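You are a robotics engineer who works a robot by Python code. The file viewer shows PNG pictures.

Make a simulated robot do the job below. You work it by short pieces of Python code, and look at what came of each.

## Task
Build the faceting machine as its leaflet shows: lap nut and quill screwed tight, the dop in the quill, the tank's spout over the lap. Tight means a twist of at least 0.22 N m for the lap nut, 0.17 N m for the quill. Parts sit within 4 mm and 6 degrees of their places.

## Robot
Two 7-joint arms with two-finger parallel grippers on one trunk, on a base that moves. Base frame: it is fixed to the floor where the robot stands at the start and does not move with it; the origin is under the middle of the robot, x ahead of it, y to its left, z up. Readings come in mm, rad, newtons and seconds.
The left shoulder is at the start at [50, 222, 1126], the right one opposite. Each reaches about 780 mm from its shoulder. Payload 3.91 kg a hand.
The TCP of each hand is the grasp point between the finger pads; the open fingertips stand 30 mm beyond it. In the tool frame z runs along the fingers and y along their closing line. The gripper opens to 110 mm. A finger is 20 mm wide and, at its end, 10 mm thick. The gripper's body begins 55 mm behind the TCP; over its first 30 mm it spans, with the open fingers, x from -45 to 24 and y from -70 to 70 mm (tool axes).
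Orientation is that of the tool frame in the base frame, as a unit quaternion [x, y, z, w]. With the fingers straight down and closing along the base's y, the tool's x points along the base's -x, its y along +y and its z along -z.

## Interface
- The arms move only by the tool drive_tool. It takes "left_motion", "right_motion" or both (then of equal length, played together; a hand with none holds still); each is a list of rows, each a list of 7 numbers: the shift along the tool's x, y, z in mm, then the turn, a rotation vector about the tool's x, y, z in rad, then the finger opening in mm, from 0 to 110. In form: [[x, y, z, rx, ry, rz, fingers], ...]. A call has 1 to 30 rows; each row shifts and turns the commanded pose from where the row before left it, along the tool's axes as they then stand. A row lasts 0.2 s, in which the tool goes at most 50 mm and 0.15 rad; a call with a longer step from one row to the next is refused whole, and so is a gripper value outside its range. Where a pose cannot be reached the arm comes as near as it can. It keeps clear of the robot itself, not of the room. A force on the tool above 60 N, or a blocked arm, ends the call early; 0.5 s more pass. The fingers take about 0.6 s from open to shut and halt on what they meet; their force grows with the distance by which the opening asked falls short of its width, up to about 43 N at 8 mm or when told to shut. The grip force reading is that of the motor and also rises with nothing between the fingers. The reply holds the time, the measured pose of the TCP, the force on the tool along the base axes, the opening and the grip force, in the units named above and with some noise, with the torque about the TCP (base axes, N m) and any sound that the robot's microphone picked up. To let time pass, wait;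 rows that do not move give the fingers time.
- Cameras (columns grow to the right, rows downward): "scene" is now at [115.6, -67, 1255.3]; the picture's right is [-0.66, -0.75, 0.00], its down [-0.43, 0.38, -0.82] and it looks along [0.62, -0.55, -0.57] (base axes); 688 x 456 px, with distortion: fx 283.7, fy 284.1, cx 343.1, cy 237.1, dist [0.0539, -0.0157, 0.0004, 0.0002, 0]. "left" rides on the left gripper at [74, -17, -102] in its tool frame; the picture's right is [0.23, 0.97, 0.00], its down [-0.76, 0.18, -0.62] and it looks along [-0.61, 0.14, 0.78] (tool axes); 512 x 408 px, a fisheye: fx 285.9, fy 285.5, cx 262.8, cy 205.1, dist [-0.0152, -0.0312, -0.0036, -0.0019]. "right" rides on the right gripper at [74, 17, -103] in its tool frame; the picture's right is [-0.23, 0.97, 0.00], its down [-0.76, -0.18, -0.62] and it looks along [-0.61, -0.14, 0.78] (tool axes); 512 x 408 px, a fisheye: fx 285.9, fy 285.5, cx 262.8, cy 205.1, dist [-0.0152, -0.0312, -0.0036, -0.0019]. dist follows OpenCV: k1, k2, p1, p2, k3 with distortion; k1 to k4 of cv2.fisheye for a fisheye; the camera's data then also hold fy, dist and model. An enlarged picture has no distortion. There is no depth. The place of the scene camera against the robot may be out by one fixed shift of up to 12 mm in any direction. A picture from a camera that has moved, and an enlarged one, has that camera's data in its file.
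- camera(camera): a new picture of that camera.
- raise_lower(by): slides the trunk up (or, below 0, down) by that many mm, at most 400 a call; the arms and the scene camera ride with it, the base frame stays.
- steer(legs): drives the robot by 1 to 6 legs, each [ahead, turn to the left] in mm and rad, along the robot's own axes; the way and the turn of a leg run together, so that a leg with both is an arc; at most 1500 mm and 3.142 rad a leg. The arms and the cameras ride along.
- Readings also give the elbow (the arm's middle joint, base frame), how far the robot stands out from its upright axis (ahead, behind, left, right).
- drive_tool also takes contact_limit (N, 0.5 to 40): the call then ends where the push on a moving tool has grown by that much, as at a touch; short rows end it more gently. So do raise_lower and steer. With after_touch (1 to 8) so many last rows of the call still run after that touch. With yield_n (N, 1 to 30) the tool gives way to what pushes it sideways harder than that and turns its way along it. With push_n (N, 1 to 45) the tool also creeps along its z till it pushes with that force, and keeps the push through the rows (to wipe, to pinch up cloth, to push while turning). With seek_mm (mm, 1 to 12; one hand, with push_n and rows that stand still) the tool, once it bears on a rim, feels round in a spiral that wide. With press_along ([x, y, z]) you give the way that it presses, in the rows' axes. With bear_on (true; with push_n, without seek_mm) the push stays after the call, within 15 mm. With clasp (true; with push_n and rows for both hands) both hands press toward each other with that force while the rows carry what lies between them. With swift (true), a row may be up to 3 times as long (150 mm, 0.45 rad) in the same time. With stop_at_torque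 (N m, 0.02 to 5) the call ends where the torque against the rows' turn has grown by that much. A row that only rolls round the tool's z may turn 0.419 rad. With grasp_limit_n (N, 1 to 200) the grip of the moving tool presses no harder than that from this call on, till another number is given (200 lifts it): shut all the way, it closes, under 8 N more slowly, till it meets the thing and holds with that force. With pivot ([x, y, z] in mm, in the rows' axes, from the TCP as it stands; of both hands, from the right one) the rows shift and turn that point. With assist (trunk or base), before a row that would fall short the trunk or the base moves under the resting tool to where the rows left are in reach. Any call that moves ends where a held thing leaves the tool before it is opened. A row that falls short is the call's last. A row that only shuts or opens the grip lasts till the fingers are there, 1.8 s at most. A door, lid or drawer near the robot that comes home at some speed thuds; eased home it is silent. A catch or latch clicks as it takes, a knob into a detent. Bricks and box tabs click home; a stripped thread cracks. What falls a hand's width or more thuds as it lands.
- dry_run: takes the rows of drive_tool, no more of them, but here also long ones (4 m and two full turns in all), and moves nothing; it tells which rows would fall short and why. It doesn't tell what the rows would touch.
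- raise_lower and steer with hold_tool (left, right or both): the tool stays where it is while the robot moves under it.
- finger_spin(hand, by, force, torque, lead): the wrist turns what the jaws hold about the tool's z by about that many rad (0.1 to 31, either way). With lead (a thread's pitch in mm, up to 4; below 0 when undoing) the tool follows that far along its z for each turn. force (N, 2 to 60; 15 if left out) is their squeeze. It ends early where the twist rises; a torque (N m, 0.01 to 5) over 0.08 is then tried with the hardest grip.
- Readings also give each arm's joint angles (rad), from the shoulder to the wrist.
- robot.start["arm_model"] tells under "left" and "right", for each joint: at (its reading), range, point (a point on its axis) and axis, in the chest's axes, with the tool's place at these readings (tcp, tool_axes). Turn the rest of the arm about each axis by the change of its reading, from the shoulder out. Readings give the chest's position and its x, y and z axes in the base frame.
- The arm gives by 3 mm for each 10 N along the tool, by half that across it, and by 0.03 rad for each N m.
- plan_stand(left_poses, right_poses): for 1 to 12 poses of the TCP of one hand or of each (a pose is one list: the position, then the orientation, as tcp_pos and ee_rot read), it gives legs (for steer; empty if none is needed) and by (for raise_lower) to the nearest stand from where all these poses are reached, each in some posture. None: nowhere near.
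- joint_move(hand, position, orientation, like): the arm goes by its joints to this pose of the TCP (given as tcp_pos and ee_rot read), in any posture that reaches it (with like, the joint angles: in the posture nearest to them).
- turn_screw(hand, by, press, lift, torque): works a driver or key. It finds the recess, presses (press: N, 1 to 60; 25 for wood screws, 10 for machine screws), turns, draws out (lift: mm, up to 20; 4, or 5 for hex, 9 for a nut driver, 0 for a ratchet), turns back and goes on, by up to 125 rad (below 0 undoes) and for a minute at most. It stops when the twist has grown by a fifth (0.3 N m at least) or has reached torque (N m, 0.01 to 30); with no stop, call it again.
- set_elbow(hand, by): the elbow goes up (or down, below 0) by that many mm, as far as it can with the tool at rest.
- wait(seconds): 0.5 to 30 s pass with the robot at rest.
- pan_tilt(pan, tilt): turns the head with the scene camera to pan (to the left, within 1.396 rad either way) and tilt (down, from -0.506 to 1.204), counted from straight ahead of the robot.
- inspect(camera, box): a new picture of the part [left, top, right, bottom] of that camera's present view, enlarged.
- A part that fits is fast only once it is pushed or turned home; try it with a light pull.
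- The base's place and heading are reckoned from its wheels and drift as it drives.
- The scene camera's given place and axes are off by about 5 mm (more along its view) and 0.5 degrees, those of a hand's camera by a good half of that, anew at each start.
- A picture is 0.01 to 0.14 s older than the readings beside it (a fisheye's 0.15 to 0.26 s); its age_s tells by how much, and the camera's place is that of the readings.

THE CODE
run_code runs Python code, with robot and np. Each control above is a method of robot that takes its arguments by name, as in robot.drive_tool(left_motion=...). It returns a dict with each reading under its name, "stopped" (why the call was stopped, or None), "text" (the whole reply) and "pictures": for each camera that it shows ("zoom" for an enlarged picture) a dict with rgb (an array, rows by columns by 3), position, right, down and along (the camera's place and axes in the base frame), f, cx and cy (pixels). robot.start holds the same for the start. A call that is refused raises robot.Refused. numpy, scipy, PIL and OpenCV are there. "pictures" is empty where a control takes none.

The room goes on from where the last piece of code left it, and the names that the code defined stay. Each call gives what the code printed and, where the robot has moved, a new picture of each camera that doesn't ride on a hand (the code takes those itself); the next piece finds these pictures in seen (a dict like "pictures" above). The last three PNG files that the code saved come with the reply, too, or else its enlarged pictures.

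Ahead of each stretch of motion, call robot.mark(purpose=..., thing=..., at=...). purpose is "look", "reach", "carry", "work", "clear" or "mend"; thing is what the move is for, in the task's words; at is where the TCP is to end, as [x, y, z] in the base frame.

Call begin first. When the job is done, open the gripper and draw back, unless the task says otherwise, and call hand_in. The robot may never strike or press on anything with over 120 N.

Request:
begin()

```text
The code runs in /workdir/runs/start0.
clock: 0.0
left_tcp_pos: [337.3, -53.0, 1117.9]
left_ee_rot: [0.001, 1.0, 0.001, -0.001]
left_wrist_force: [0.6, 0.3, -0.3]
left_moment: [-0.01, 0.0, 0.0]
left_finger_gap: 110.1
left_finger_force: 0.0
left_joint angles: [2.039, 0.099, -1.466, 1.599, -1.098, 1.696, -1.587]
left_elbow: [311.9, 231.7, 1261.8]
right_tcp_pos: [297.8, -359.1, 1133.1]
right_ee_rot: [0.0, 1.0, 0.0, 0.001]
right_wrist_force: [0.1, 0.0, -1.5]
right_moment: [0.0, -0.01, 0.02]
right_finger_gap: 110.1
right_finger_force: 0.1
right_joint angles: [-0.042, 1.855, 0.59, 2.028, -1.051, 1.902, -2.503]
right_elbow: [71.2, -503.8, 1216.8]
trunk travel left (down, up): [-368.0, 114.0]
robot x, y, heading: [3.1, 1.3, -0.001]
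stands out: [391.0, 293.0, 293.0, 574.0]
chest position: [-1.4, 0.7, 1125.2]
chest axes: [[1.0, 0.0, 0.0], [0.0, 1.0, 0.0], [0.0, 0.0, 1.0]]
head pan, tilt: [-0.726, 0.606]
at 0 s; pictures: scene
```

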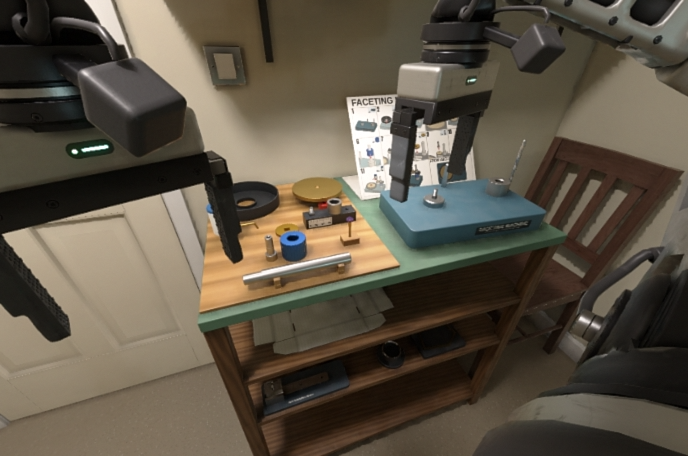

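```python
from PIL import Image
import json
def save(p,name): Image.fromarray(p['rgb']).save(name)
print(robot.start.keys())
print(robot.start['arm_model'])
print({k:v for k,v in robot.start['pictures']['scene'].items() if k!='rgb'})
r=robot.inspect(camera='scene',box=[190,160,410,310]); z1=r['pictures']['zoom']; save(z1,'z1.png'); print(z1['rgb'].shape); print({k:v for k,v in z1.items() if k!='rgb'})
r=robot.camera(camera='left'); pl=r['pictures']['left']; save(pl,'l.png')
r=robot.camera(camera='right'); pr=r['pictures']['right']; save(pr,'r.png')
print({k:v for k,v in pr.items() if k!='rgb'})
print(r['text'])
```

```text
dict_keys(['stopped', 'text', 'clock', 'left_tcp_pos', 'left_ee_rot', 'left_wrist_force', 'left_moment', 'left_finger_gap', 'left_finger_force', 'left_joint angles', 'left_elbow', 'right_tcp_pos', 'right_ee_rot', 'right_wrist_force', 'right_moment', 'right_finger_gap', 'right_finger_force', 'right_joint angles', 'right_elbow', 'trunk travel left (down, up)', 'robot x, y, heading', 'stands out', 'chest position', 'chest axes', 'head pan, tilt', 'pictures', 'arm_model'])
{'left': {'at': [2.03854, 0.09913, -1.46555, 1.59837, -1.09746, 1.69629, -1.58598], 'range': [[-1.15192, 2.96706], [-0.40143, 2.56563], [-2.56563, 2.56563], [0.03491, 2.51327], [-2.86234, 2.86234], [-2.00713, 2.00713], [-3.00197, 3.00197]], 'point': [[50.0, 157.8, 0.0], [50.0, 222.2, 0.0], [129.3, 231.1, 40.1], [315.1, 231.9, 136.3], [334.4, 141.9, 156.9], [337.5, -52.4, 181.5], [337.5, -52.4, 126.5]], 'axis': [[0.0, -1.0, 0.0], [-0.4509, 0.0, 0.8926], [-0.8882, -0.0989, -0.4487], [0.4577, -0.1045, -0.8829], [-0.0159, 0.9919, -0.1256], [0.9999, 0.0161, 0.0002], [-0.0002, 0.0005, 1.0]], 'slides': [False, False, False, False, False, False, False], 'tcp': [337.5, -52.4, -8.5], 'tool_axes':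 [[-1.0, -0.0009, -0.0002], [-0.0009, 1.0, -0.0005], [0.0002, -0.0005, -1.0]]}, 'right': {'at': [-0.04171, 1.85511, 0.58957, 2.0286, -1.04999, 1.90189, -2.5028], 'range': [[-1.15192, 2.96706], [-0.40143, 2.56563], [-2.56563, 2.56563], [0.03491, 2.51327], [-2.86234, 2.86234], [-2.00713, 2.00713], [-3.00197, 3.00197]], 'point': [[50.0, -157.8, 0.0], [50.0, -222.2, 0.0], [51.0, -307.9, 25.0], [70.5, -504.8, 93.4], [148.3, -468.6, 132.6], [297.1, -358.1, 196.0], [297.0, -358.2, 141.0]], 'axis': [[0.0, -1.0, 0.0], [-0.9991, 0.0, 0.0417], [0.0117, -0.9599, 0.2803], [-0.5224, 0.2331, 0.8202], [0.7597, 0.5642, 0.3234], [-0.5959, 0.803, -0.0011], [-0.0007, -0.0019, -1.0]], 'slides': [False, False, False, False, False, False, False], 'tcp': [296.9, -358.5, 6.0], 'tool_axes': [[-1.0, 0.0004, 0.0007], [0.0004, 1.0, -0.0019], [-0.0007, -0.0019, -1.0]]}}
{'position': array([ 115.6,  -67. , 1255.3]), 'right': array([-0.6633, -0.7483,  0.    ]), 'down': array([-0.4256,  0.3773, -0.8225]), 'along': array([ 0.6155, -0.5456, -0.5688]), 'f': 283.7, 'cx': 343.1, 'cy': 237.1, 'fy': 284.1, 'dist': array([ 0.0539, -0.0157,  0.0004,  0.0002,  0.    ]), 'model': 'radial', 'age_s': 0.03}
(452, 688, 3)
{'position': array([ 115.6,  -67. , 1255.3]), 'right': array([-0.6633, -0.7483,  0.    ]), 'down': array([-0.4256,  0.3773, -0.8225]), 'along': array([ 0.6155, -0.5456, -0.5688]), 'f': 861.0, 'cx': 471.8, 'cy': 232.5, 'age_s': 0.03}
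{'position': array([ 222.5, -340.5, 1235.3]), 'right': array([ 2.270e-01,  9.739e-01, -8.000e-04]), 'down': array([ 0.7625, -0.1772,  0.6222]), 'along': array([ 0.6059, -0.1418, -0.7828]), 'f': 285.9, 'cx': 262.8, 'cy': 205.1, 'fy': 285.5, 'dist': array([-0.0152, -0.0312, -0.0036, -0.0019]), 'model': 'fisheye', 'age_s': 0.242}
taken
at 0 s; pictures: z1.png, l.png, r.png
```

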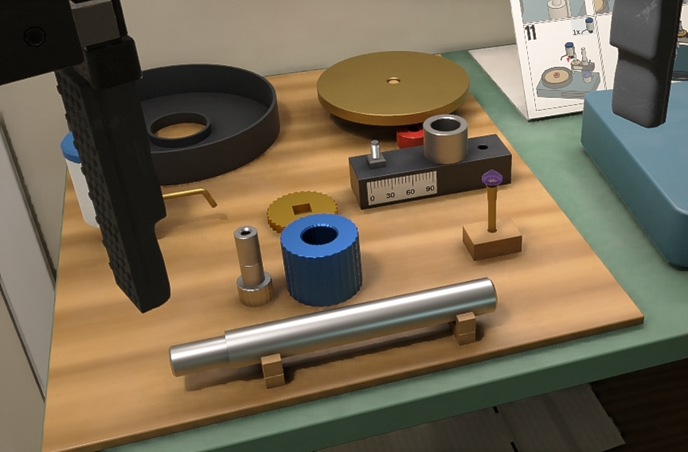

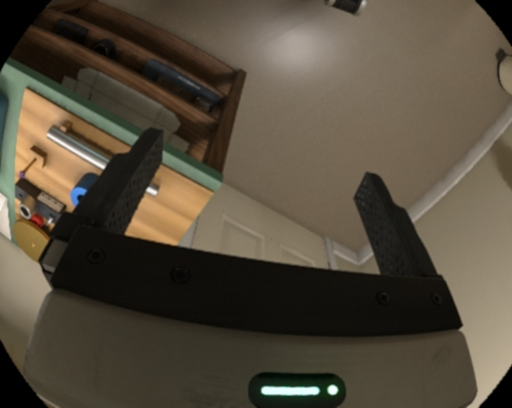

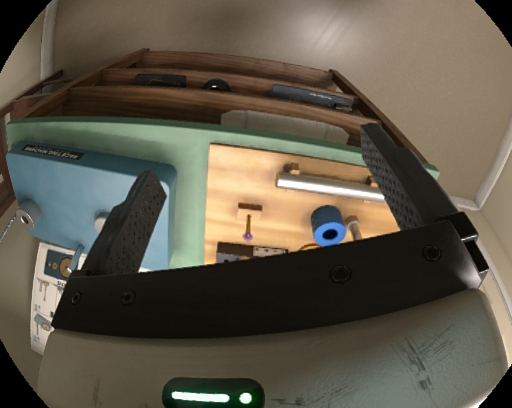

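```python
r=robot.inspect(camera='scene',box=[335,90,495,205]); save(r['pictures']['zoom'],'z1.png')
r=robot.inspect(camera='scene',box=[370,130,570,260]); zb=r['pictures']['zoom']; save(zb,'z2.png')
r=robot.inspect(camera='right',box=[0,200,130,360]); save(r['pictures']['zoom'],'z3.png')
```

```text
at 0 s; pictures: z1.png, z2.png, z3.png
```

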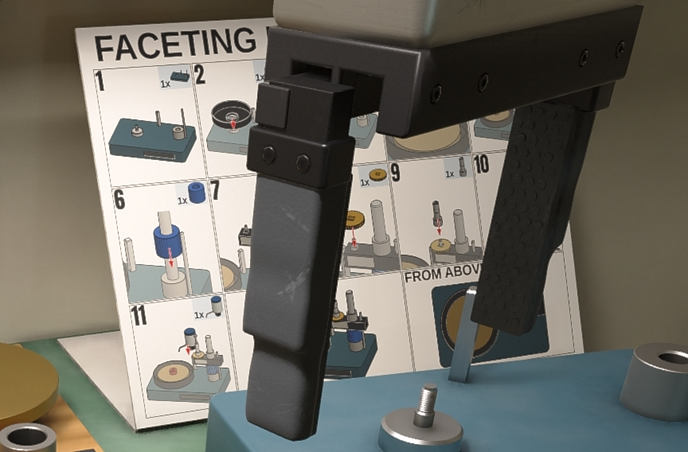

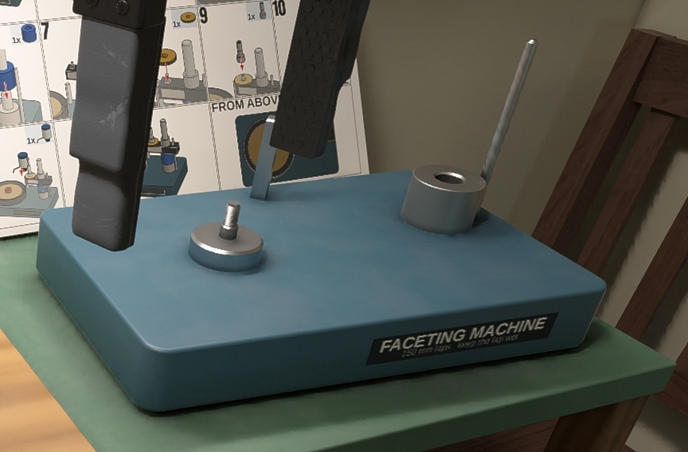

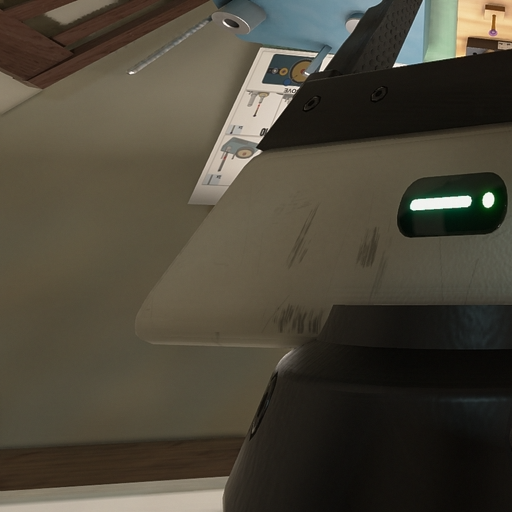

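```python
import cv2
from scipy.spatial.transform import Rotation as Rot
np.set_printoptions(precision=3,suppress=True,linewidth=160)
def Kof(p): return np.array([[p['f'],0,p['cx']],[0,p.get('fy',p['f']),p['cy']],[0,0,1.]])
def Rof(p): return np.array([p['right'],p['down'],p['along']]).T
def ray(p,uv):
    pt=np.array(uv,float).reshape(1,1,2)
    m=p.get('model')
    if m=='fisheye': n=cv2.fisheye.undistortPoints(pt,Kof(p),np.array(p['dist'],float)).ravel()
    elif m=='radial': n=cv2.undistortPoints(pt,Kof(p),np.array(p['dist'],float)).ravel()
    else: n=np.array([(uv[0]-p['cx'])/p['f'],(uv[1]-p['cy'])/p.get('fy',p['f'])])
    d=Rof(p)@np.array([n[0],n[1],1]); return np.array(p['position'],float),d/np.linalg.norm(d)
def proj(p,X):
    X=np.atleast_2d(np.array(X,float)); c=(X-p['position'])@Rof(p); m=p.get('model')
    if m=='fisheye': return cv2.fisheye.projectPoints(c.reshape(-1,1,3),np.zeros(3),np.zeros(3),Kof(p),np.array(p['dist'],float))[0].reshape(-1,2)
    d=np.array(p['dist'],float) if m=='radial' else np.zeros(5)
    return cv2.projectPoints(c.reshape(-1,1,3),np.zeros(3),np.zeros(3),Kof(p),d)[0].reshape(-1,2)
def atz(p,uv,z):
    o,d=ray(p,uv); return o+d*(z-o[2])/d[2]
def tri(*obs):
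    A=np.zeros((3,3));b=np.zeros(3);L=[]
    for p,uv in obs:
        o,d=ray(p,uv);M=np.eye(3)-np.outer(d,d);A+=M;b+=M@o;L.append((o,M))
    X=np.linalg.solve(A,b); return X,[round(float(np.linalg.norm(M@(X-o))),1) for o,M in L]
s0=robot.start['pictures']['scene']
print('board FR',tri((z1,(644,318)),(pr,(210,143))))
print('blue top',tri((z1,(320,234)),(pr,(329.5,234))))
print('gem',tri((z1,(492,178)),(pr,(248,236))))
print('socket',tri((zb,(449,177)),(pr,(24,219))))
print('board FR left',tri((z1,(644,318)),(pl,(25,88))))
```

```text
board FR (array([ 375.607, -453.642,  872.922]), [0.9, 0.9])
blue top (array([ 544.806, -309.009,  921.352]), [0.4, 0.4])
gem (array([ 503.083, -428.79 ,  937.325]), [1.2, 1.2])
socket (array([ 376.397, -850.235,  943.619]), [1.2, 1.2])
board FR left (array([ 401.956, -492.021,  828.304]), [4.8, 4.8])
at 0 s; pictures: none, as the robot has not moved
```

```python
def topview(p,z,x0,x1,y0,y1,s=1.0,name='top.png',grid=50):
    xs=np.arange(x1,x0,-1/s); ys=np.arange(y1,y0,-1/s)
    X,Y=np.meshgrid(xs,ys,indexing='ij')
    P=np.stack([X,Y,np.full_like(X,z)],-1).reshape(-1,3)
    uv=proj(p,P).reshape(len(xs),len(ys),2).astype(np.float32)
    im=cv2.remap(p['rgb'],uv[...,0],uv[...,1],cv2.INTER_CUBIC)
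    im=np.ascontiguousarray(im)
    if grid:
        for x in np.arange(np.ceil(x0/grid)*grid,x1,grid):
            r_=int((x1-x)*s); im[r_:r_+1,::3]=(255,255,255); cv2.putText(im,str(int(x)),(2,r_-2),0,0.35,(255,255,0),1)
        for y in np.arange(np.ceil(y0/grid)*grid,y1,grid):
            c=int((y1-y)*s); im[::3,c:c+1]=(255,255,255); cv2.putText(im,str(int(y)),(c+2,10),0,0.35,(255,255,0),1)
    if name: Image.fromarray(im).save(name)
    return im
topview(s0,875,150,850,-1050,-50,0.9,grid=100);
for n,uv in dict(tFL=(199,316),tFR=(565,234),leafBL=(363,198),bFL=(200,311)).items(): print(n,atz(s0,uv,870))
```

```text
tFL [ 519.031 -100.165  870.   ]
tFR [ 194.525 -837.715  870.   ]
leafBL [ 646.16  -616.457  870.   ]
bFL [ 528.91  -105.155  870.   ]
at 0 s; pictures: top.png
```

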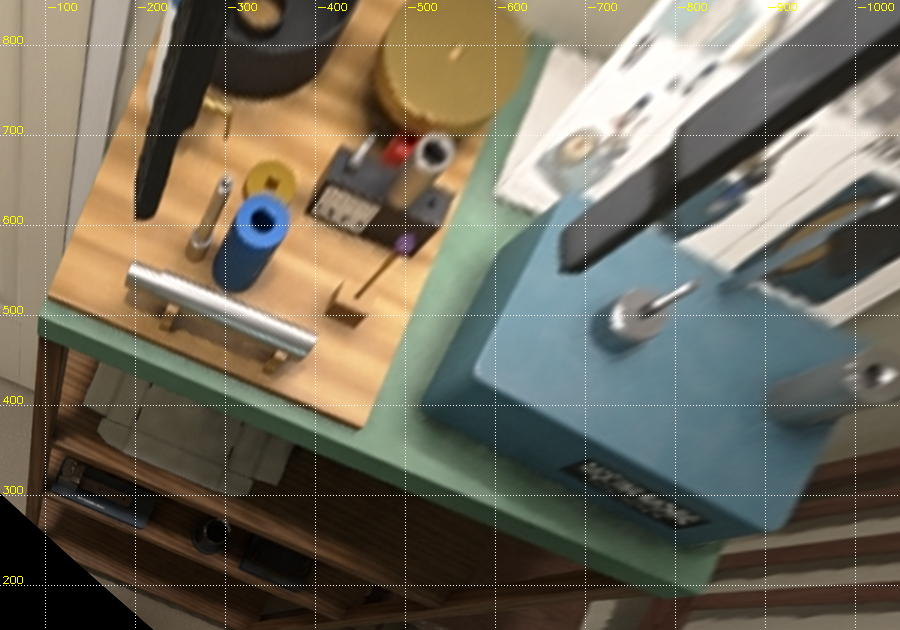

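```python
th0=-0.414
def uv_(X): 
    c,s=np.cos(th0),np.sin(th0); return np.array([c*X[0]+s*X[1],-s*X[0]+c*X[1],X[2]])
for n,p,uv,z in [('bb1',pr,(52,70),0),('bb2',pr,(56,10),0),('bbL',pr,(450,205),0),('bbL2',pr,(505,150),0),('legR',pr,(147,50),0),('legL',pr,(332,70),0),('legRs',s0,(470,404),0),('chairleg',s0,(548,352),0),('chairtop',s0,(680,168),950),('chairtop',s0,(556,137),950)]:
    X=atz(p,uv,z); print(n,X,uv_(X))
r=robot.inspect(camera='right',box=[0,0,256,204]); save(r['pictures']['zoom'],'z3.png')
r=robot.inspect(camera='scene',box=[280,165,375,235]); save(r['pictures']['zoom'],'z1.png')
r=robot.inspect(camera='left',box=[0,140,130,280]); save(r['pictures']['zoom'],'z2.png')
```

```text
bb1 [   50.458 -1431.724     0.   ] [  622.142 -1290.472     0.   ]
bb2 [ -284.829 -1295.262     0.   ] [  260.285 -1300.416     0.   ]
bbL [1456.758  636.097    0.   ] [1077.805 1168.376    0.   ]
bbL2 [1088.113 1086.364    0.   ] [ 559.171 1432.307    0.   ]
legR [ 214.492 -862.008    0.   ] [ 543.136 -702.9      0.   ]
legL [ 516.604 -101.827    0.   ] [513.923 114.592   0.   ]
legRs [ 214.479 -858.527    0.   ] [ 541.724 -699.718    0.   ]
chairleg [   91.372 -1365.466     0.   ] [  632.945 -1213.353     0.   ]
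chairtop [   83.839 -1269.589   950.   ] [  587.48  -1128.606   950.   ]
chairtop [  410.991 -1366.666   950.   ] [  926.045 -1085.877   950.   ]
at 0 s; pictures: z3.png, z1.png, z2.png
```

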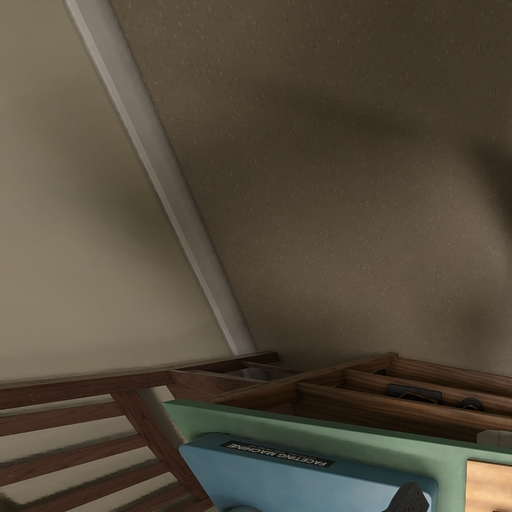

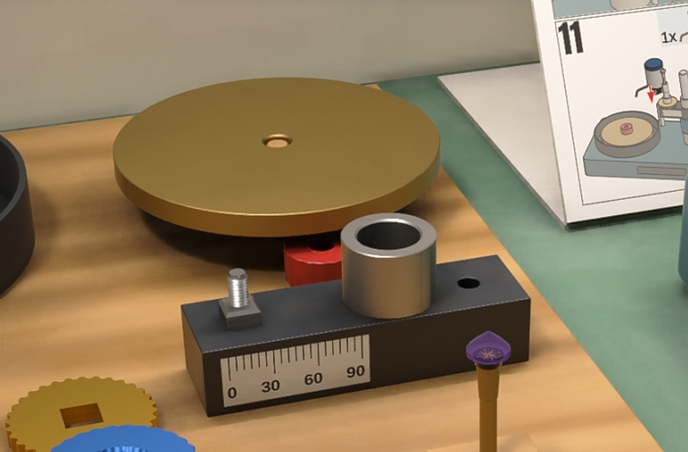

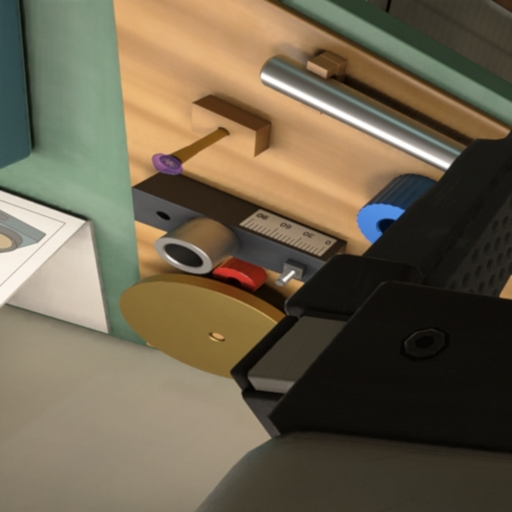

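```python
robot.mark(purpose='look',thing='leaflet',at=[286,-186,1118])
r=robot.steer(legs=[[0,-0.42]]); print(r['text'])
st=r
```

```text
clock: 1.7
left_tcp_pos: [286.7, -186.1, 1117.9]
left_ee_rot: [0.207, 0.978, 0.0, 0.0]
left_wrist_force: [-0.6, 0.5, -0.3]
left_moment: [0.03, -0.02, -0.02]
left_finger_gap: 110.1
left_finger_force: 0.0
left_joint angles: [2.039, 0.099, -1.466, 1.599, -1.098, 1.696, -1.585]
left_elbow: [380.0, 84.5, 1262.9]
right_tcp_pos: [126.0, -447.8, 1132.0]
right_ee_rot: [0.208, 0.978, -0.001, -0.001]
right_wrist_force: [0.9, -0.8, 0.9]
right_moment: [-0.02, 0.0, -0.01]
right_finger_gap: 110.1
right_finger_force: 0.1
right_joint angles: [-0.042, 1.855, 0.59, 2.028, -1.049, 1.901, -2.503]
right_elbow: [-144.1, -489.8, 1218.7]
trunk travel left (down, up): [-368.0, 114.0]
robot x, y, heading: [4.3, 1.3, -0.419]
stands out: [391.0, 293.0, 293.0, 574.0]
chest position: [-1.2, 0.9, 1125.2]
chest axes: [[0.9136, -0.4066, -0.0001], [0.4066, 0.9136, -0.0003], [0.0002, 0.0002, 1.0]]
head pan, tilt: [-0.724, 0.606]
at 2 s; pictures: scene
```

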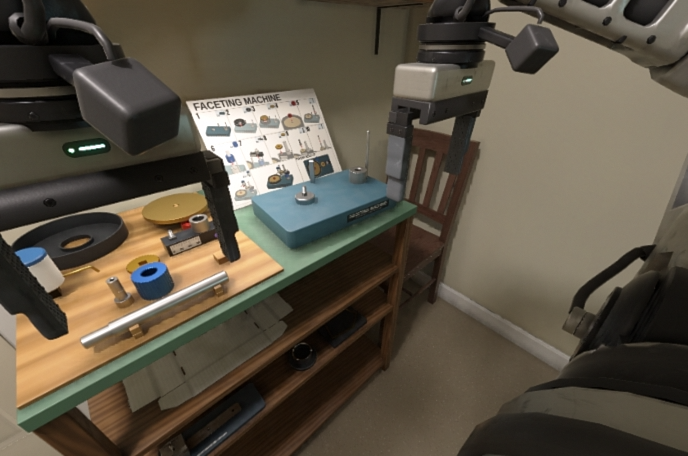

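```python
s1=seen['scene']
def zoom(cam,box,name=None):
    p=robot.inspect(camera=cam,box=[int(round(b)) for b in box])['pictures']['zoom']
    if name: save(p,name)
    return p
zoom('scene',[180,85,350,210],'z1.png');
zoom('scene',[195,100,290,145],'z2.png');
zoom('scene',[255,95,335,160],'z3.png');
```

```text
at 2 s; pictures: z1.png, z2.png, z3.png
```

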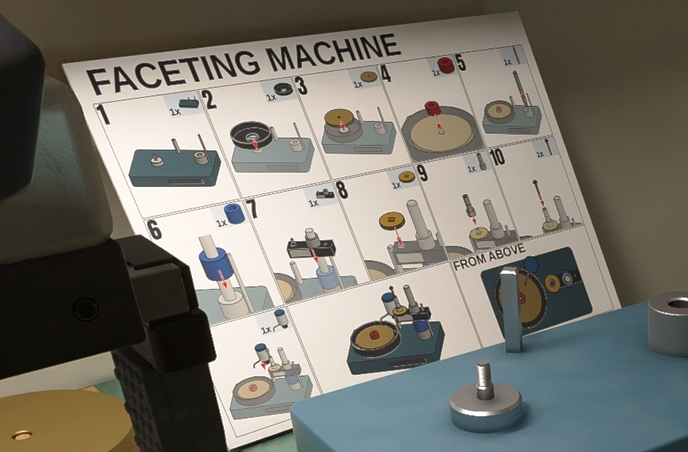

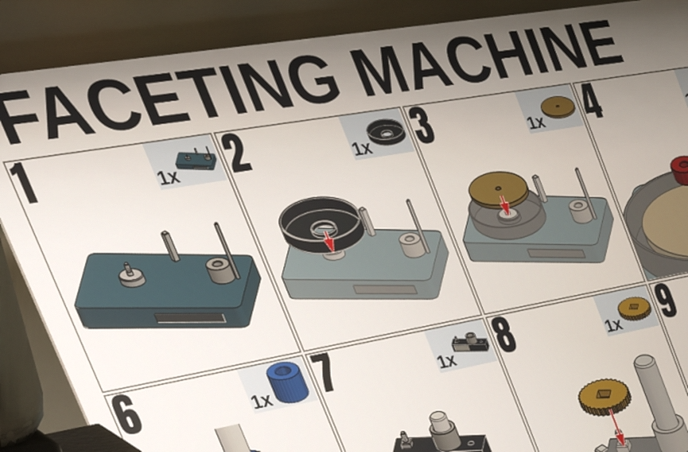

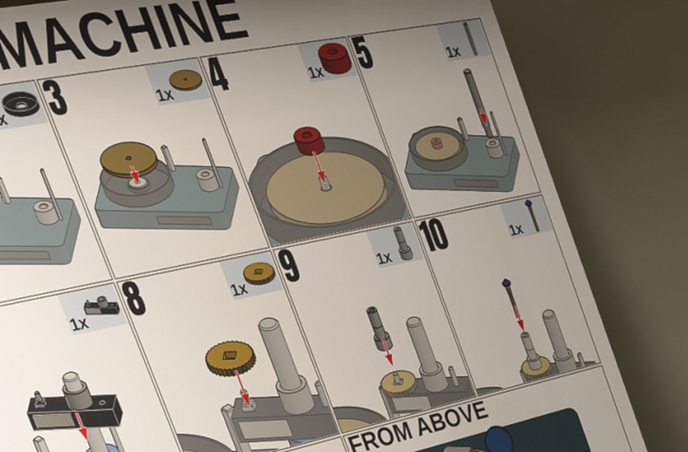

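```python
zoom('scene',[225,145,345,210],'z1.png');
zoom('scene',[215,125,305,180],'z2.png');
zL1=zoom('scene',[0,185,230,360],'z3.png');
```

```text
at 2 s; pictures: z1.png, z2.png, z3.png
```

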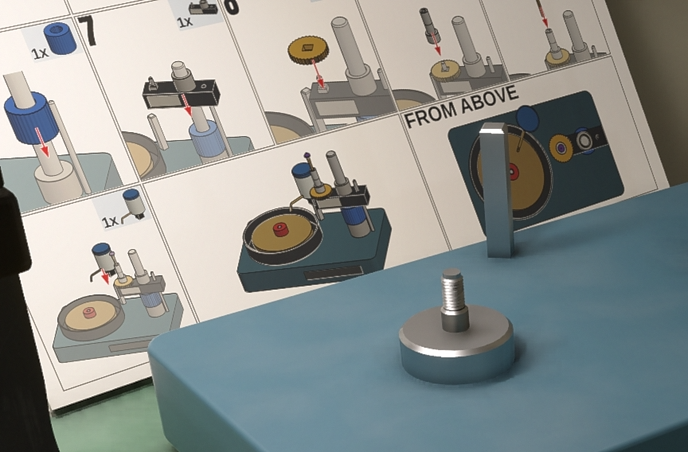

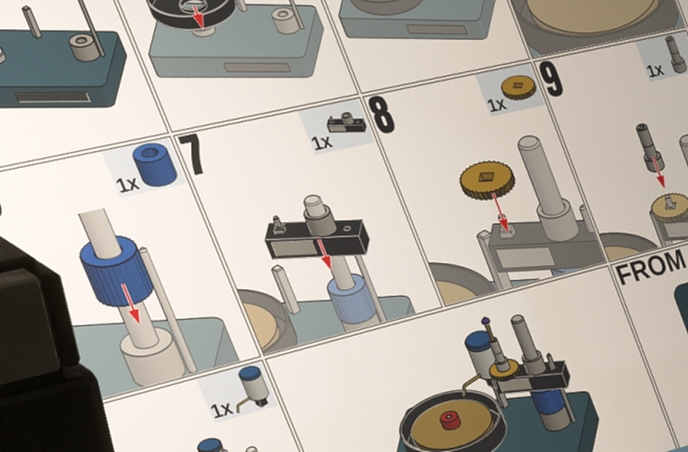

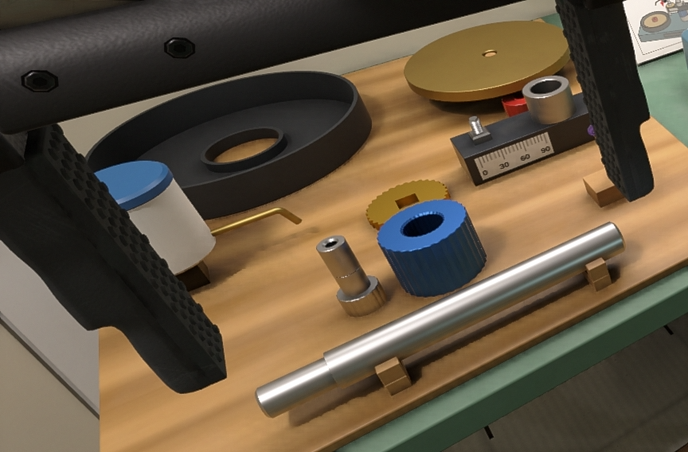

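```python
A1={}
A1['lap']=zoom('scene',[135,185,225,245],'z1.png')
A1['pan']=zoom('scene',[0,200,140,300],'z2.png')
A1['mach']=zoom('scene',[280,120,400,220],'z3.png')
pl1=robot.camera(camera='left')['pictures']['left']; pr1=robot.camera(camera='right')['pictures']['right']
print(tri((z1,(394,80)),(pl,(31,241))))
print(tri((z1,(394,80)),(zL1,(489,53))))
```

```text
(array([ 780.622, -546.742,  874.766]), [6.4, 6.4])
(array([ 802.581, -565.506,  868.434]), [0.3, 0.3])
at 2 s; pictures: z1.png, z2.png, z3.png
```

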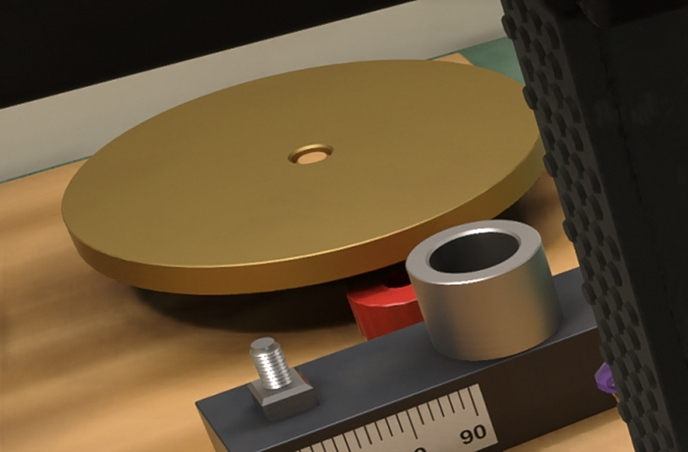

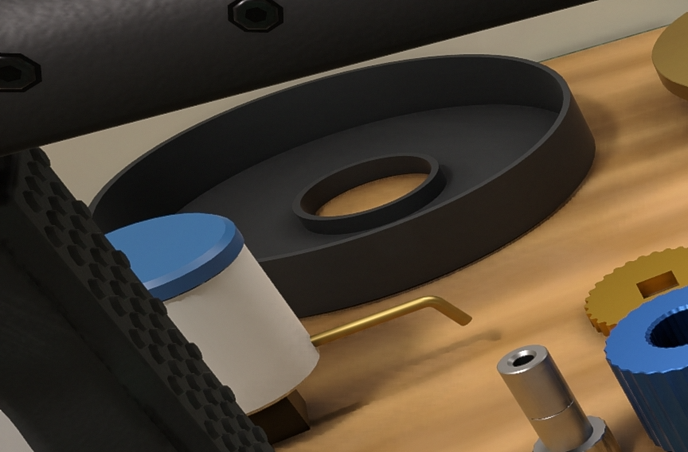

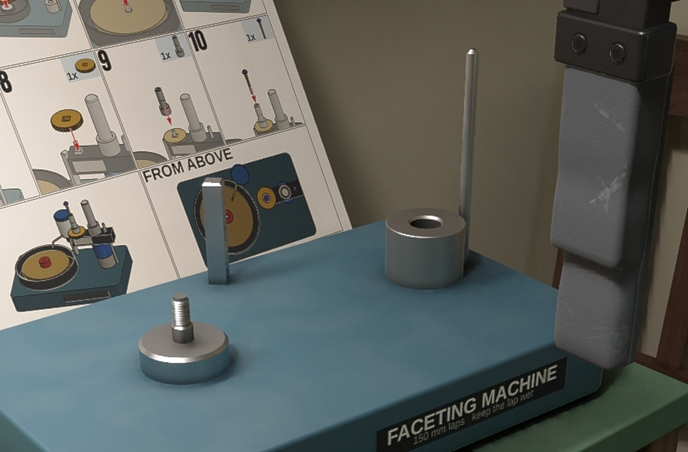

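```python
save(pl1,'l.png');save(pr1,'r.png')
```

```text
at 2 s; pictures: l.png, r.png
```

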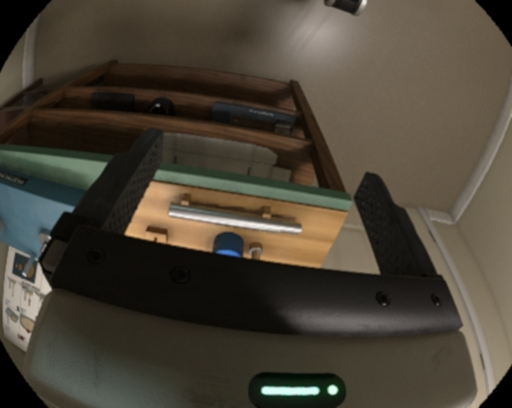

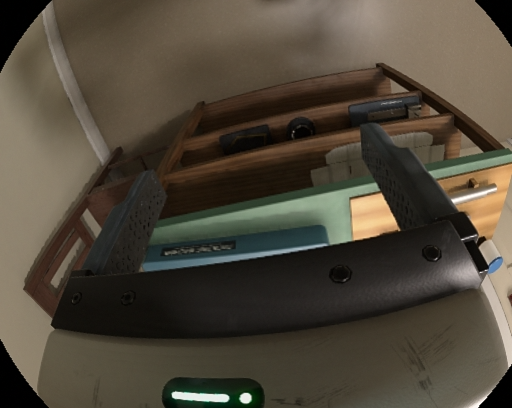

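```python
from scipy.optimize import least_squares
def circ_from(p,pts,z):
    P=np.array([atz(p,q,z)[:2] for q in pts]); A=np.c_[2*P,np.ones(len(P))]; b=(P**2).sum(1)
    s=np.linalg.lstsq(A,b,rcond=None)[0]; r=np.sqrt(s[2]+s[0]**2+s[1]**2)
    return np.array([s[0],s[1],z]),r,np.std(np.linalg.norm(P-s[:2],axis=1))
def z_on_cyl(p,q,c,r,near=True):
    o,d=ray(p,q); e=o[:2]-np.array(c[:2]); a=d[:2]@d[:2]; b=2*e@d[:2]; cc=e@e-r*r; D=max(b*b-4*a*cc,0)
    t=(-b+(-1 if near else 1)*np.sqrt(D))/(2*a); return o+t*d
p=A1['pan']
for z in (895,900,905):
    c,r,e=circ_from(p,[(93,205),(200,119),(300,77),(400,56),(500,54),(569,88),(545,143),(450,199),(350,236),(270,259)],z); print('pan',c,uv_(c),r,e,z_on_cyl(p,(400,290),c,r),z_on_cyl(p,(480,104),c,r-2.5,False))
p=A1['lap']
for z in (890,900,910,920):
    c,r,e=circ_from(p,[(62,208),(100,150),(200,96),(300,68),(400,59),(500,76),(520,168),(400,224),(300,254),(200,267),(100,255)],z); print('lap',c,uv_(c),r,e,z_on_cyl(p,(250,290),c,r))
print('socket',tri((A1['mach'],(426,222)),(zb,(449,177)),(pr,(24,219))))
print('stud',tri((A1['mach'],(180,297)),(zb,(234,204))))
print('rod',tri((A1['mach'],(472,50)),(zb,(532,41))))
p=A1['mach']
c,r,e=circ_from(p,[(138,343),(160,325),(205,322),(230,340),(210,358),(170,362)],930);print('flange',c,uv_(c),r,z_on_cyl(p,(190,384),c,r),z_on_cyl(p,(180,297),c,0))
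```

```text
pan [ 851.601 -350.824  895.   ] [920.784  21.391 895.   ] 95.22396048898166 2.067845247110071 [ 764.787 -311.697  861.969] [ 900.016 -429.904  861.634]
pan [ 840.874 -347.456  900.   ] [909.608  20.16  900.   ] 93.90250669368568 2.03914908769973 [ 755.264 -308.872  867.427] [ 888.576 -425.423  867.116]
pan [ 830.146 -344.087  905.   ] [898.432  18.928 905.   ] 92.58105289838322 2.010452928289436 [ 745.742 -306.046  872.886] [ 877.137 -420.941  872.599]
lap [ 762.493 -540.186  890.   ] [ 915.38  -187.818  890.   ] 76.01222897086454 1.6069336989445917 [ 719.451 -477.534  880.056]
lap [ 743.772 -528.357  900.   ] [ 893.482 -184.521  900.   ] 73.93141240994241 1.5629442738435286 [ 701.908 -467.421  890.328]
lap [ 725.051 -516.529  910.   ] [ 871.584 -181.223  910.   ] 71.85059584900156 1.5189548487425895 [ 684.365 -457.308  900.6  ]
lap [ 706.329 -504.701  920.   ] [ 849.686 -177.925  920.   ] 69.76977928807082 1.4749654236416196 [ 666.822 -447.195  910.872]
socket (array([ 379.645, -867.597,  936.173]), [4.5, 1.5, 3.8])
stud (array([ 488.859, -742.308,  915.093]), [0.0, 0.0])
rod (array([  397.185, -1003.48 ,  1012.966]), [0.2, 0.2])
flange [ 438.499 -665.09   930.   ] [ 669.003 -432.506  930.   ] 25.892409848747743 [ 423.518 -643.972  916.565] [ 438.79  -664.902  956.645]
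at 2 s; pictures: none, as the robot has not moved
```

```python
A1['lf']=zoom('left',[90,30,340,230],'z1.png')
A1['rf']=zoom('right',[180,40,420,230],'z2.png')
A1['sf']=zoom('scene',[230,270,450,440],'z3.png')
```

```text
at 2 s; pictures: z1.png, z2.png, z3.png
```

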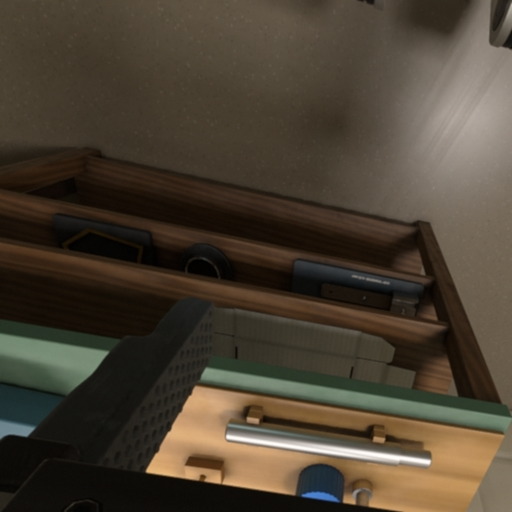

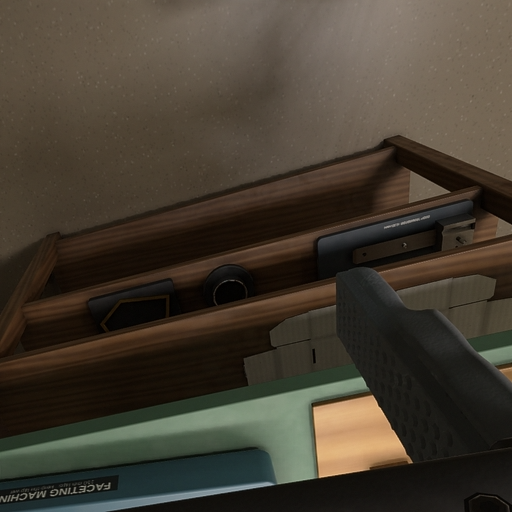

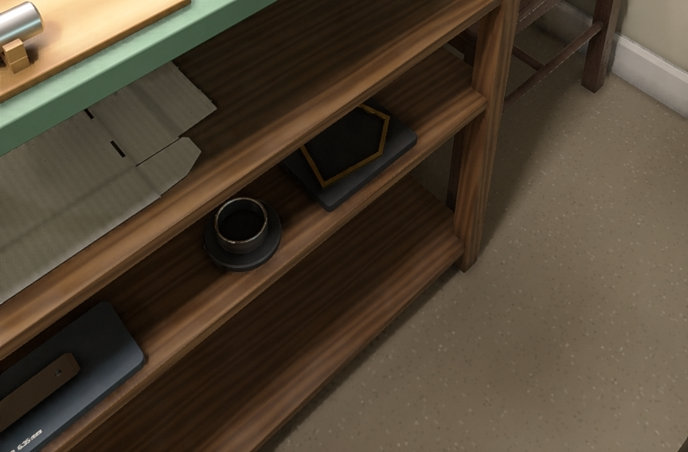

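```python
for k,q in [('lf',(430,222)),('lf',(88,148)),('rf',(400,135)),('rf',(47,235)),('sf',(463,272)),('sf',(476,263))]: print(k,uv_(atz(A1[k],q,0)))
print('shelf R',[ (uv_(x[0]),x[1]) for x in [tri((A1['rf'],(22,304)),(A1['sf'],(485,104)))]])
print('board FR',[ (uv_(x[0]),x[1]) for x in [tri((A1['rf'],(313,406)),(z1,(644,318)),(s1,(283,269)))]])
print('table FL',[ (uv_(x[0]),x[1]) for x in [tri((pl1,(352,201)),(s1,(17,420)),(s0,(198,322)))]])
AM=robot.start['arm_model']
def fk(h,q):
    m=AM[h]; R=np.eye(3); t=np.zeros(3); pts=[]; ax=[]
    for i in range(7):
        a=np.array(m['axis'][i]); a=a/np.linalg.norm(a); p=np.array(m['point'][i])
        pts.append(R@p+t); ax.append(R@a)
        d=q[i]-m['at'][i]; K=np.array([[0,-a[2],a[1]],[a[2],0,-a[0]],[-a[1],a[0],0]]); Ri=np.eye(3)+np.sin(d)*K+(1-np.cos(d))*K@K
        t=t+R@(p-Ri@p); R=R@Ri
    return R@np.array(m['tcp'])+t, R@np.array(m['tool_axes']).T, np.array(pts), np.array(ax)
def ik(h,P,Rt,q0,it=80,mid=0.02):
    rg=np.array(AM[h]['range']); q=np.array(q0,float)
    for k in range(it):
        p,R,pts,ax=fk(h,q); e=np.r_[(P-p)/200,Rot.from_matrix(Rt@R.T).as_rotvec()]
        if np.linalg.norm(e)<2e-3: break
        J=np.vstack([np.cross(ax,p-pts).T/200,ax.T]); w=np.ones(7)
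        for _ in range(2):
            Jw=J*w; dq=w*(Jw.T@np.linalg.solve(Jw@Jw.T+0.004*np.eye(6),e))
            bad=((q+dq>rg[:,1]-0.03)&(dq>0)&(q>rg[:,1]-0.04))|((q+dq<rg[:,0]+0.03)&(dq<0)&(q<rg[:,0]+0.04))
            if not bad.any(): break
            w[bad]=0
        dq*=min(1,0.4/max(np.abs(dq).max(),1e-9)); q=np.clip(q+dq,rg[:,0]+0.03,rg[:,1]-0.03)
    return q,np.linalg.norm(e)
for h in ('left','right'):
    p,R,pts,ax=fk(h,AM[h]['at']); print(h,np.linalg.norm(pts[3]-pts[1]),np.linalg.norm(pts[5]-pts[3]))
    print([ (round(q4,2),round(float(np.linalg.norm(fk(h,[0,0.5,0,q4,0,0,0])[2][5]-fk(h,[0,0.5,0,q4,0,0,0])[2][1])))) for q4 in (0.035,0.2,0.4,0.6,0.8,1.0,1.5,2,2.5)])
```

```text
lf [514.711 142.116   0.   ]
lf [ 540.383 -713.1      0.   ]
rf [514.211 137.972   0.   ]
rf [ 536.048 -724.147    0.   ]
sf [ 537.994 -698.643    0.   ]
sf [ 533.938 -727.553    0.   ]
shelf R [(array([ 525.959, -675.196,  447.389]), [0.3, 0.3])]
board FR [(array([ 524.165, -266.311,  873.73 ]), [0.5, 2.1, 2.6])]
table FL [(array([470.588, 103.643, 905.202]), [4.9, 6.3, 2.3])]
left 298.2445137802203 288.7408699855287
[(0.04, 586), (0.2, 587), (0.4, 582), (0.6, 571), (0.8, 555), (1.0, 533), (1.5, 456), (2, 350), (2.5, 223)]
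right 298.33968894533626 288.7822882380428
[(0.04, 586), (0.2, 587), (0.4, 582), (0.6, 571), (0.8, 555), (1.0, 533), (1.5, 456), (2, 350), (2.5, 223)]
at 2 s; pictures: none, as the robot has not moved
```

```python
for z in (860,866):
    for k,q in [('lf',(205,367)),('lf',(508,416)),('lf',(0,333))]: print(k,uv_(atz(A1[k],q,z)))
    for q in [(675,366),(400,443)]: print('zb',uv_(atz(zb,q,z)))
    for q in [(688,333),(200,440)]: print('z1',uv_(atz(z1,q,z)))
print('board');
for q in [(644,318),(44,450)]: print('z1',uv_(atz(z1,q,872)))
for q in [(195,386),(503,435)]: print('lf',uv_(atz(A1['lf'],q,872)))
zoom('scene',[0,330,150,440],'z3.png');zoom('scene',[350,180,440,240],'z2.png');
```

```text
lf [ 512.941 -182.197  860.   ]
lf [502.835 131.721 860.   ]
lf [ 517.944 -366.71   860.   ]
zb [ 518.999 -705.527  860.   ]
zb [ 506.741 -461.089  860.   ]
z1 [ 515.053 -294.66   860.   ]
z1 [518.889  31.844 860.   ]
lf [ 508.791 -180.352  866.   ]
lf [498.854 128.353 866.   ]
lf [ 513.712 -361.803  866.   ]
zb [ 513.137 -695.043  866.   ]
zb [ 501.065 -454.316  866.   ]
z1 [ 509.251 -290.413  866.   ]
z1 [513.028  31.136 866.   ]
board
z1 [ 526.394 -265.266  872.   ]
z1 [526.846 115.997 872.   ]
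lf [ 528.982 -188.347  872.   ]
lf [519.909 130.447 872.   ]
at 2 s; pictures: z3.png, z2.png
```

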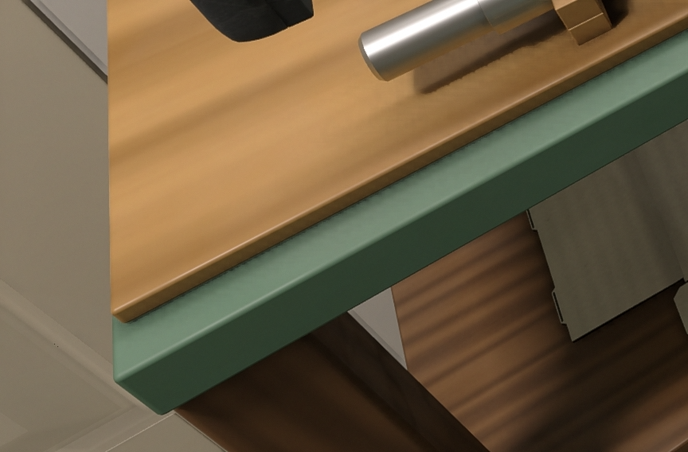

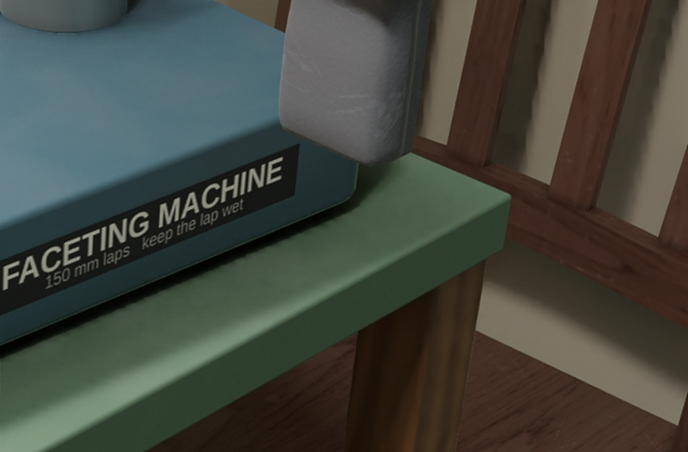

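```python
robot.mark(purpose='look',thing='floor before the table',at=[286,-186,1118])
st=robot.pan_tilt(pan=-0.3,tilt=1.2); print(st['head pan, tilt'])
```

```text
[-0.298, 1.201]
at 3 s; pictures: scene
```

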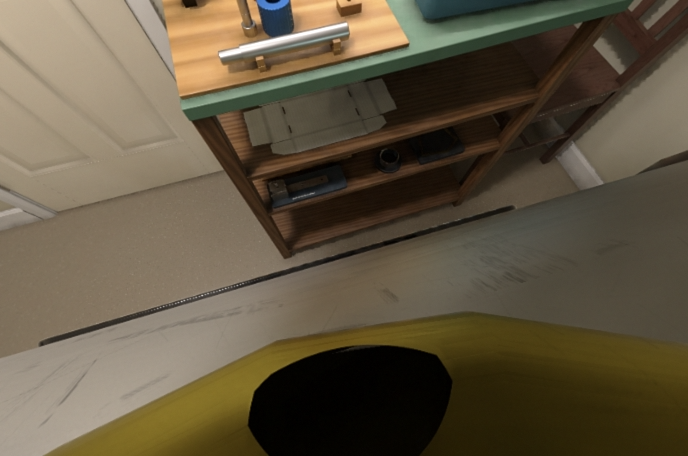

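```python
s2=seen['scene']
a=zoom('left',[100,0,420,120],'z1.png'); b=zoom('right',[150,0,470,120],'z2.png')
print(a['rgb'].shape)
for q in [(100,0),(200,0),(260,0),(320,0),(400,0),(450,0)]: print(q,uv_(atz(pl1,q,0)),uv_(atz(pl1,q,200)),'|',uv_(atz(pr1,q,0)),uv_(atz(pr1,q,200)))
print(uv_(atz(s2,(286,258),0)),uv_(atz(s2,(458,206),0)),s2['position'])
```

```text
(512, 512, 3)
(100, 0) [ 226.369 -832.407    0.   ] [ 232.37  -707.745  200.   ] | [ -154.594 -1016.149     0.   ] [ -93.58 -906.8   200.  ]
(200, 0) [ 236.001 -339.273    0.   ] [ 240.426 -295.36   200.   ] | [  76.385 -573.203    0.   ] [ 100.007 -535.557  200.   ]
(260, 0) [197.816 -99.024   0.   ] [208.493 -94.451 200.   ] | [ 149.959 -338.317    0.   ] [ 161.672 -338.694  200.   ]
(320, 0) [130.649 133.465   0.   ] [152.324  99.968 200.   ] | [193.746 -97.566   0.   ] [ 198.371 -136.915  200.   ]
(400, 0) [-23.783 469.044   0.   ] [ 23.18  380.598 200.   ] | [204.864 275.521   0.   ] [207.689 175.778 200.   ]
(450, 0) [-196.467  730.856    0.   ] [-121.227  599.539  200.   ] | [166.294 589.824   0.   ] [175.362 439.202 200.   ]
[525.428 111.914   0.   ] [ 532.114 -722.356    0.   ] [  82.8  -56.8 1205.4]
at 3 s; pictures: z1.png, z2.png
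```

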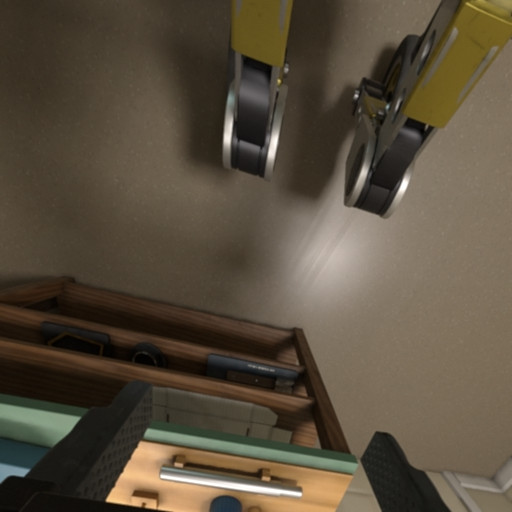

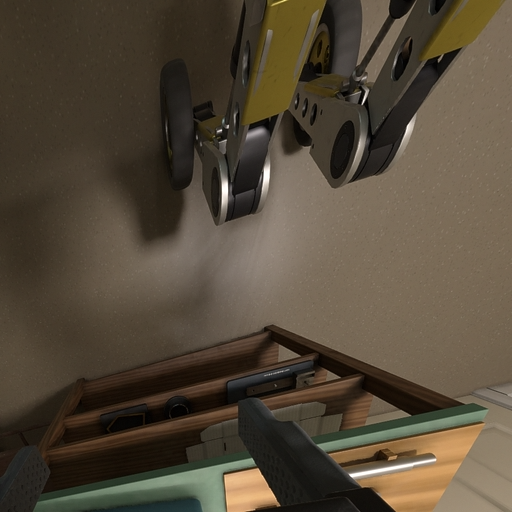

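```python
for n,qa,qb in [('Rknee',(248,172),(240,216)),('Lknee',(372,212),(368,177)),('Rknee c',(252,130),(236,172)),('Lknee c',(380,170),(372,130))]:
    X,e=tri((a,qa),(b,qb)); print(n,uv_(X),e)
print('wheel',uv_(atz(b,(182,190),100)),uv_(atz(b,(172,59),100)),uv_(atz(b,(161,110),100)))
```

```text
Rknee [ 184.663 -117.735  444.33 ] [1.6, 1.6]
Lknee [186.367 134.05  441.078] [0.3, 0.3]
Rknee c [ 122.861 -121.56   428.7  ] [7.5, 7.5]
Lknee c [126.504 121.374 445.298] [2.6, 2.6]
wheel [  70.473 -185.428  100.   ] [-150.156 -178.473  100.   ] [ -83.197 -218.552  100.   ]
at 3 s; pictures: none, as the robot has not moved
```

```python
robot.mark(purpose='look',thing='shelf above the table',at=[286,-186,1118])
st=robot.pan_tilt(pan=-0.4,tilt=0.3); print(st['head pan, tilt'])
```

```text
[-0.398, 0.302]
at 5 s; pictures: scene
```

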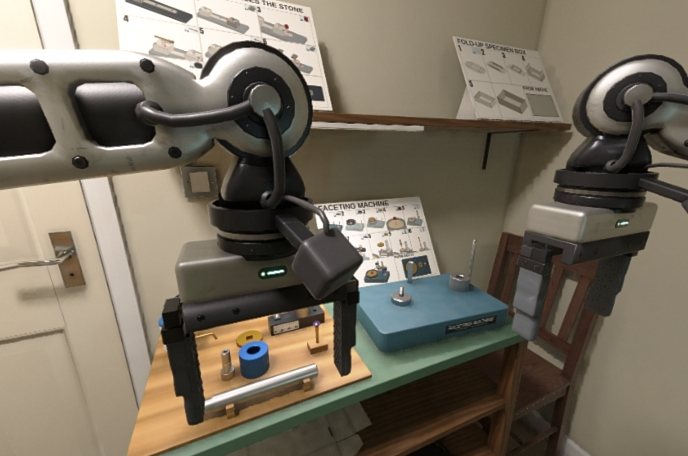

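```python
s3=seen['scene']; print(s3['position'])
sh=zoom('scene',[300,60,600,200],'z1.png')
zoom('scene',[110,0,340,120],'z2.png')
print('bracket low',[ (uv_(x[0]),x[1]) for x in [tri((s3,(484,168)),(s1,(377,53)))]])
def atu(p,q,u):
    o,d=ray(p,q); o=uv_(o); d=uv_(d); return o+d*(u-o[0])/d[0]
print('wall/floor',uv_(atz(s2,(140,190),0)),uv_(atz(s2,(45,218),0)))
for u in (800,850,900,1020,1060): print(u,atu(s3,(484,168),u),atu(s3,(571,129),u),atu(s3,(315,121),u),atu(s0,(269,62),u))
```

```text
[ 110.6  -95.3 1287.2]
bracket low [(array([ 1177.67 , -1222.98 ,  1193.614]), [2.2, 2.2])]
wall/floor [1062.077  690.655    0.   ] [1034.307 1094.476    0.   ]
800 [ 800.    -792.013 1226.794] [  800.    -1154.598  1340.876] [ 800.    -255.863 1344.507] [ 800.     -78.447 1215.149]
850 [ 850.   -848.74 1222.22] [  850.    -1238.776  1344.94 ] [ 850.    -271.997 1348.845] [ 850.     -83.214 1212.14 ]
900 [ 900.    -905.467 1217.647] [  900.    -1322.955  1349.004] [ 900.    -288.132 1353.184] [ 900.     -87.981 1209.131]
1020 [ 1020.    -1041.611  1206.671] [ 1020.    -1524.983  1358.757] [1020.    -326.854 1363.597] [1020.     -99.421 1201.909]
1060 [ 1060.    -1086.993  1203.012] [ 1060.    -1592.326  1362.009] [1060.    -339.762 1367.068] [1060.    -103.234 1199.502]
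at 5 s; pictures: z1.png, z2.png
```

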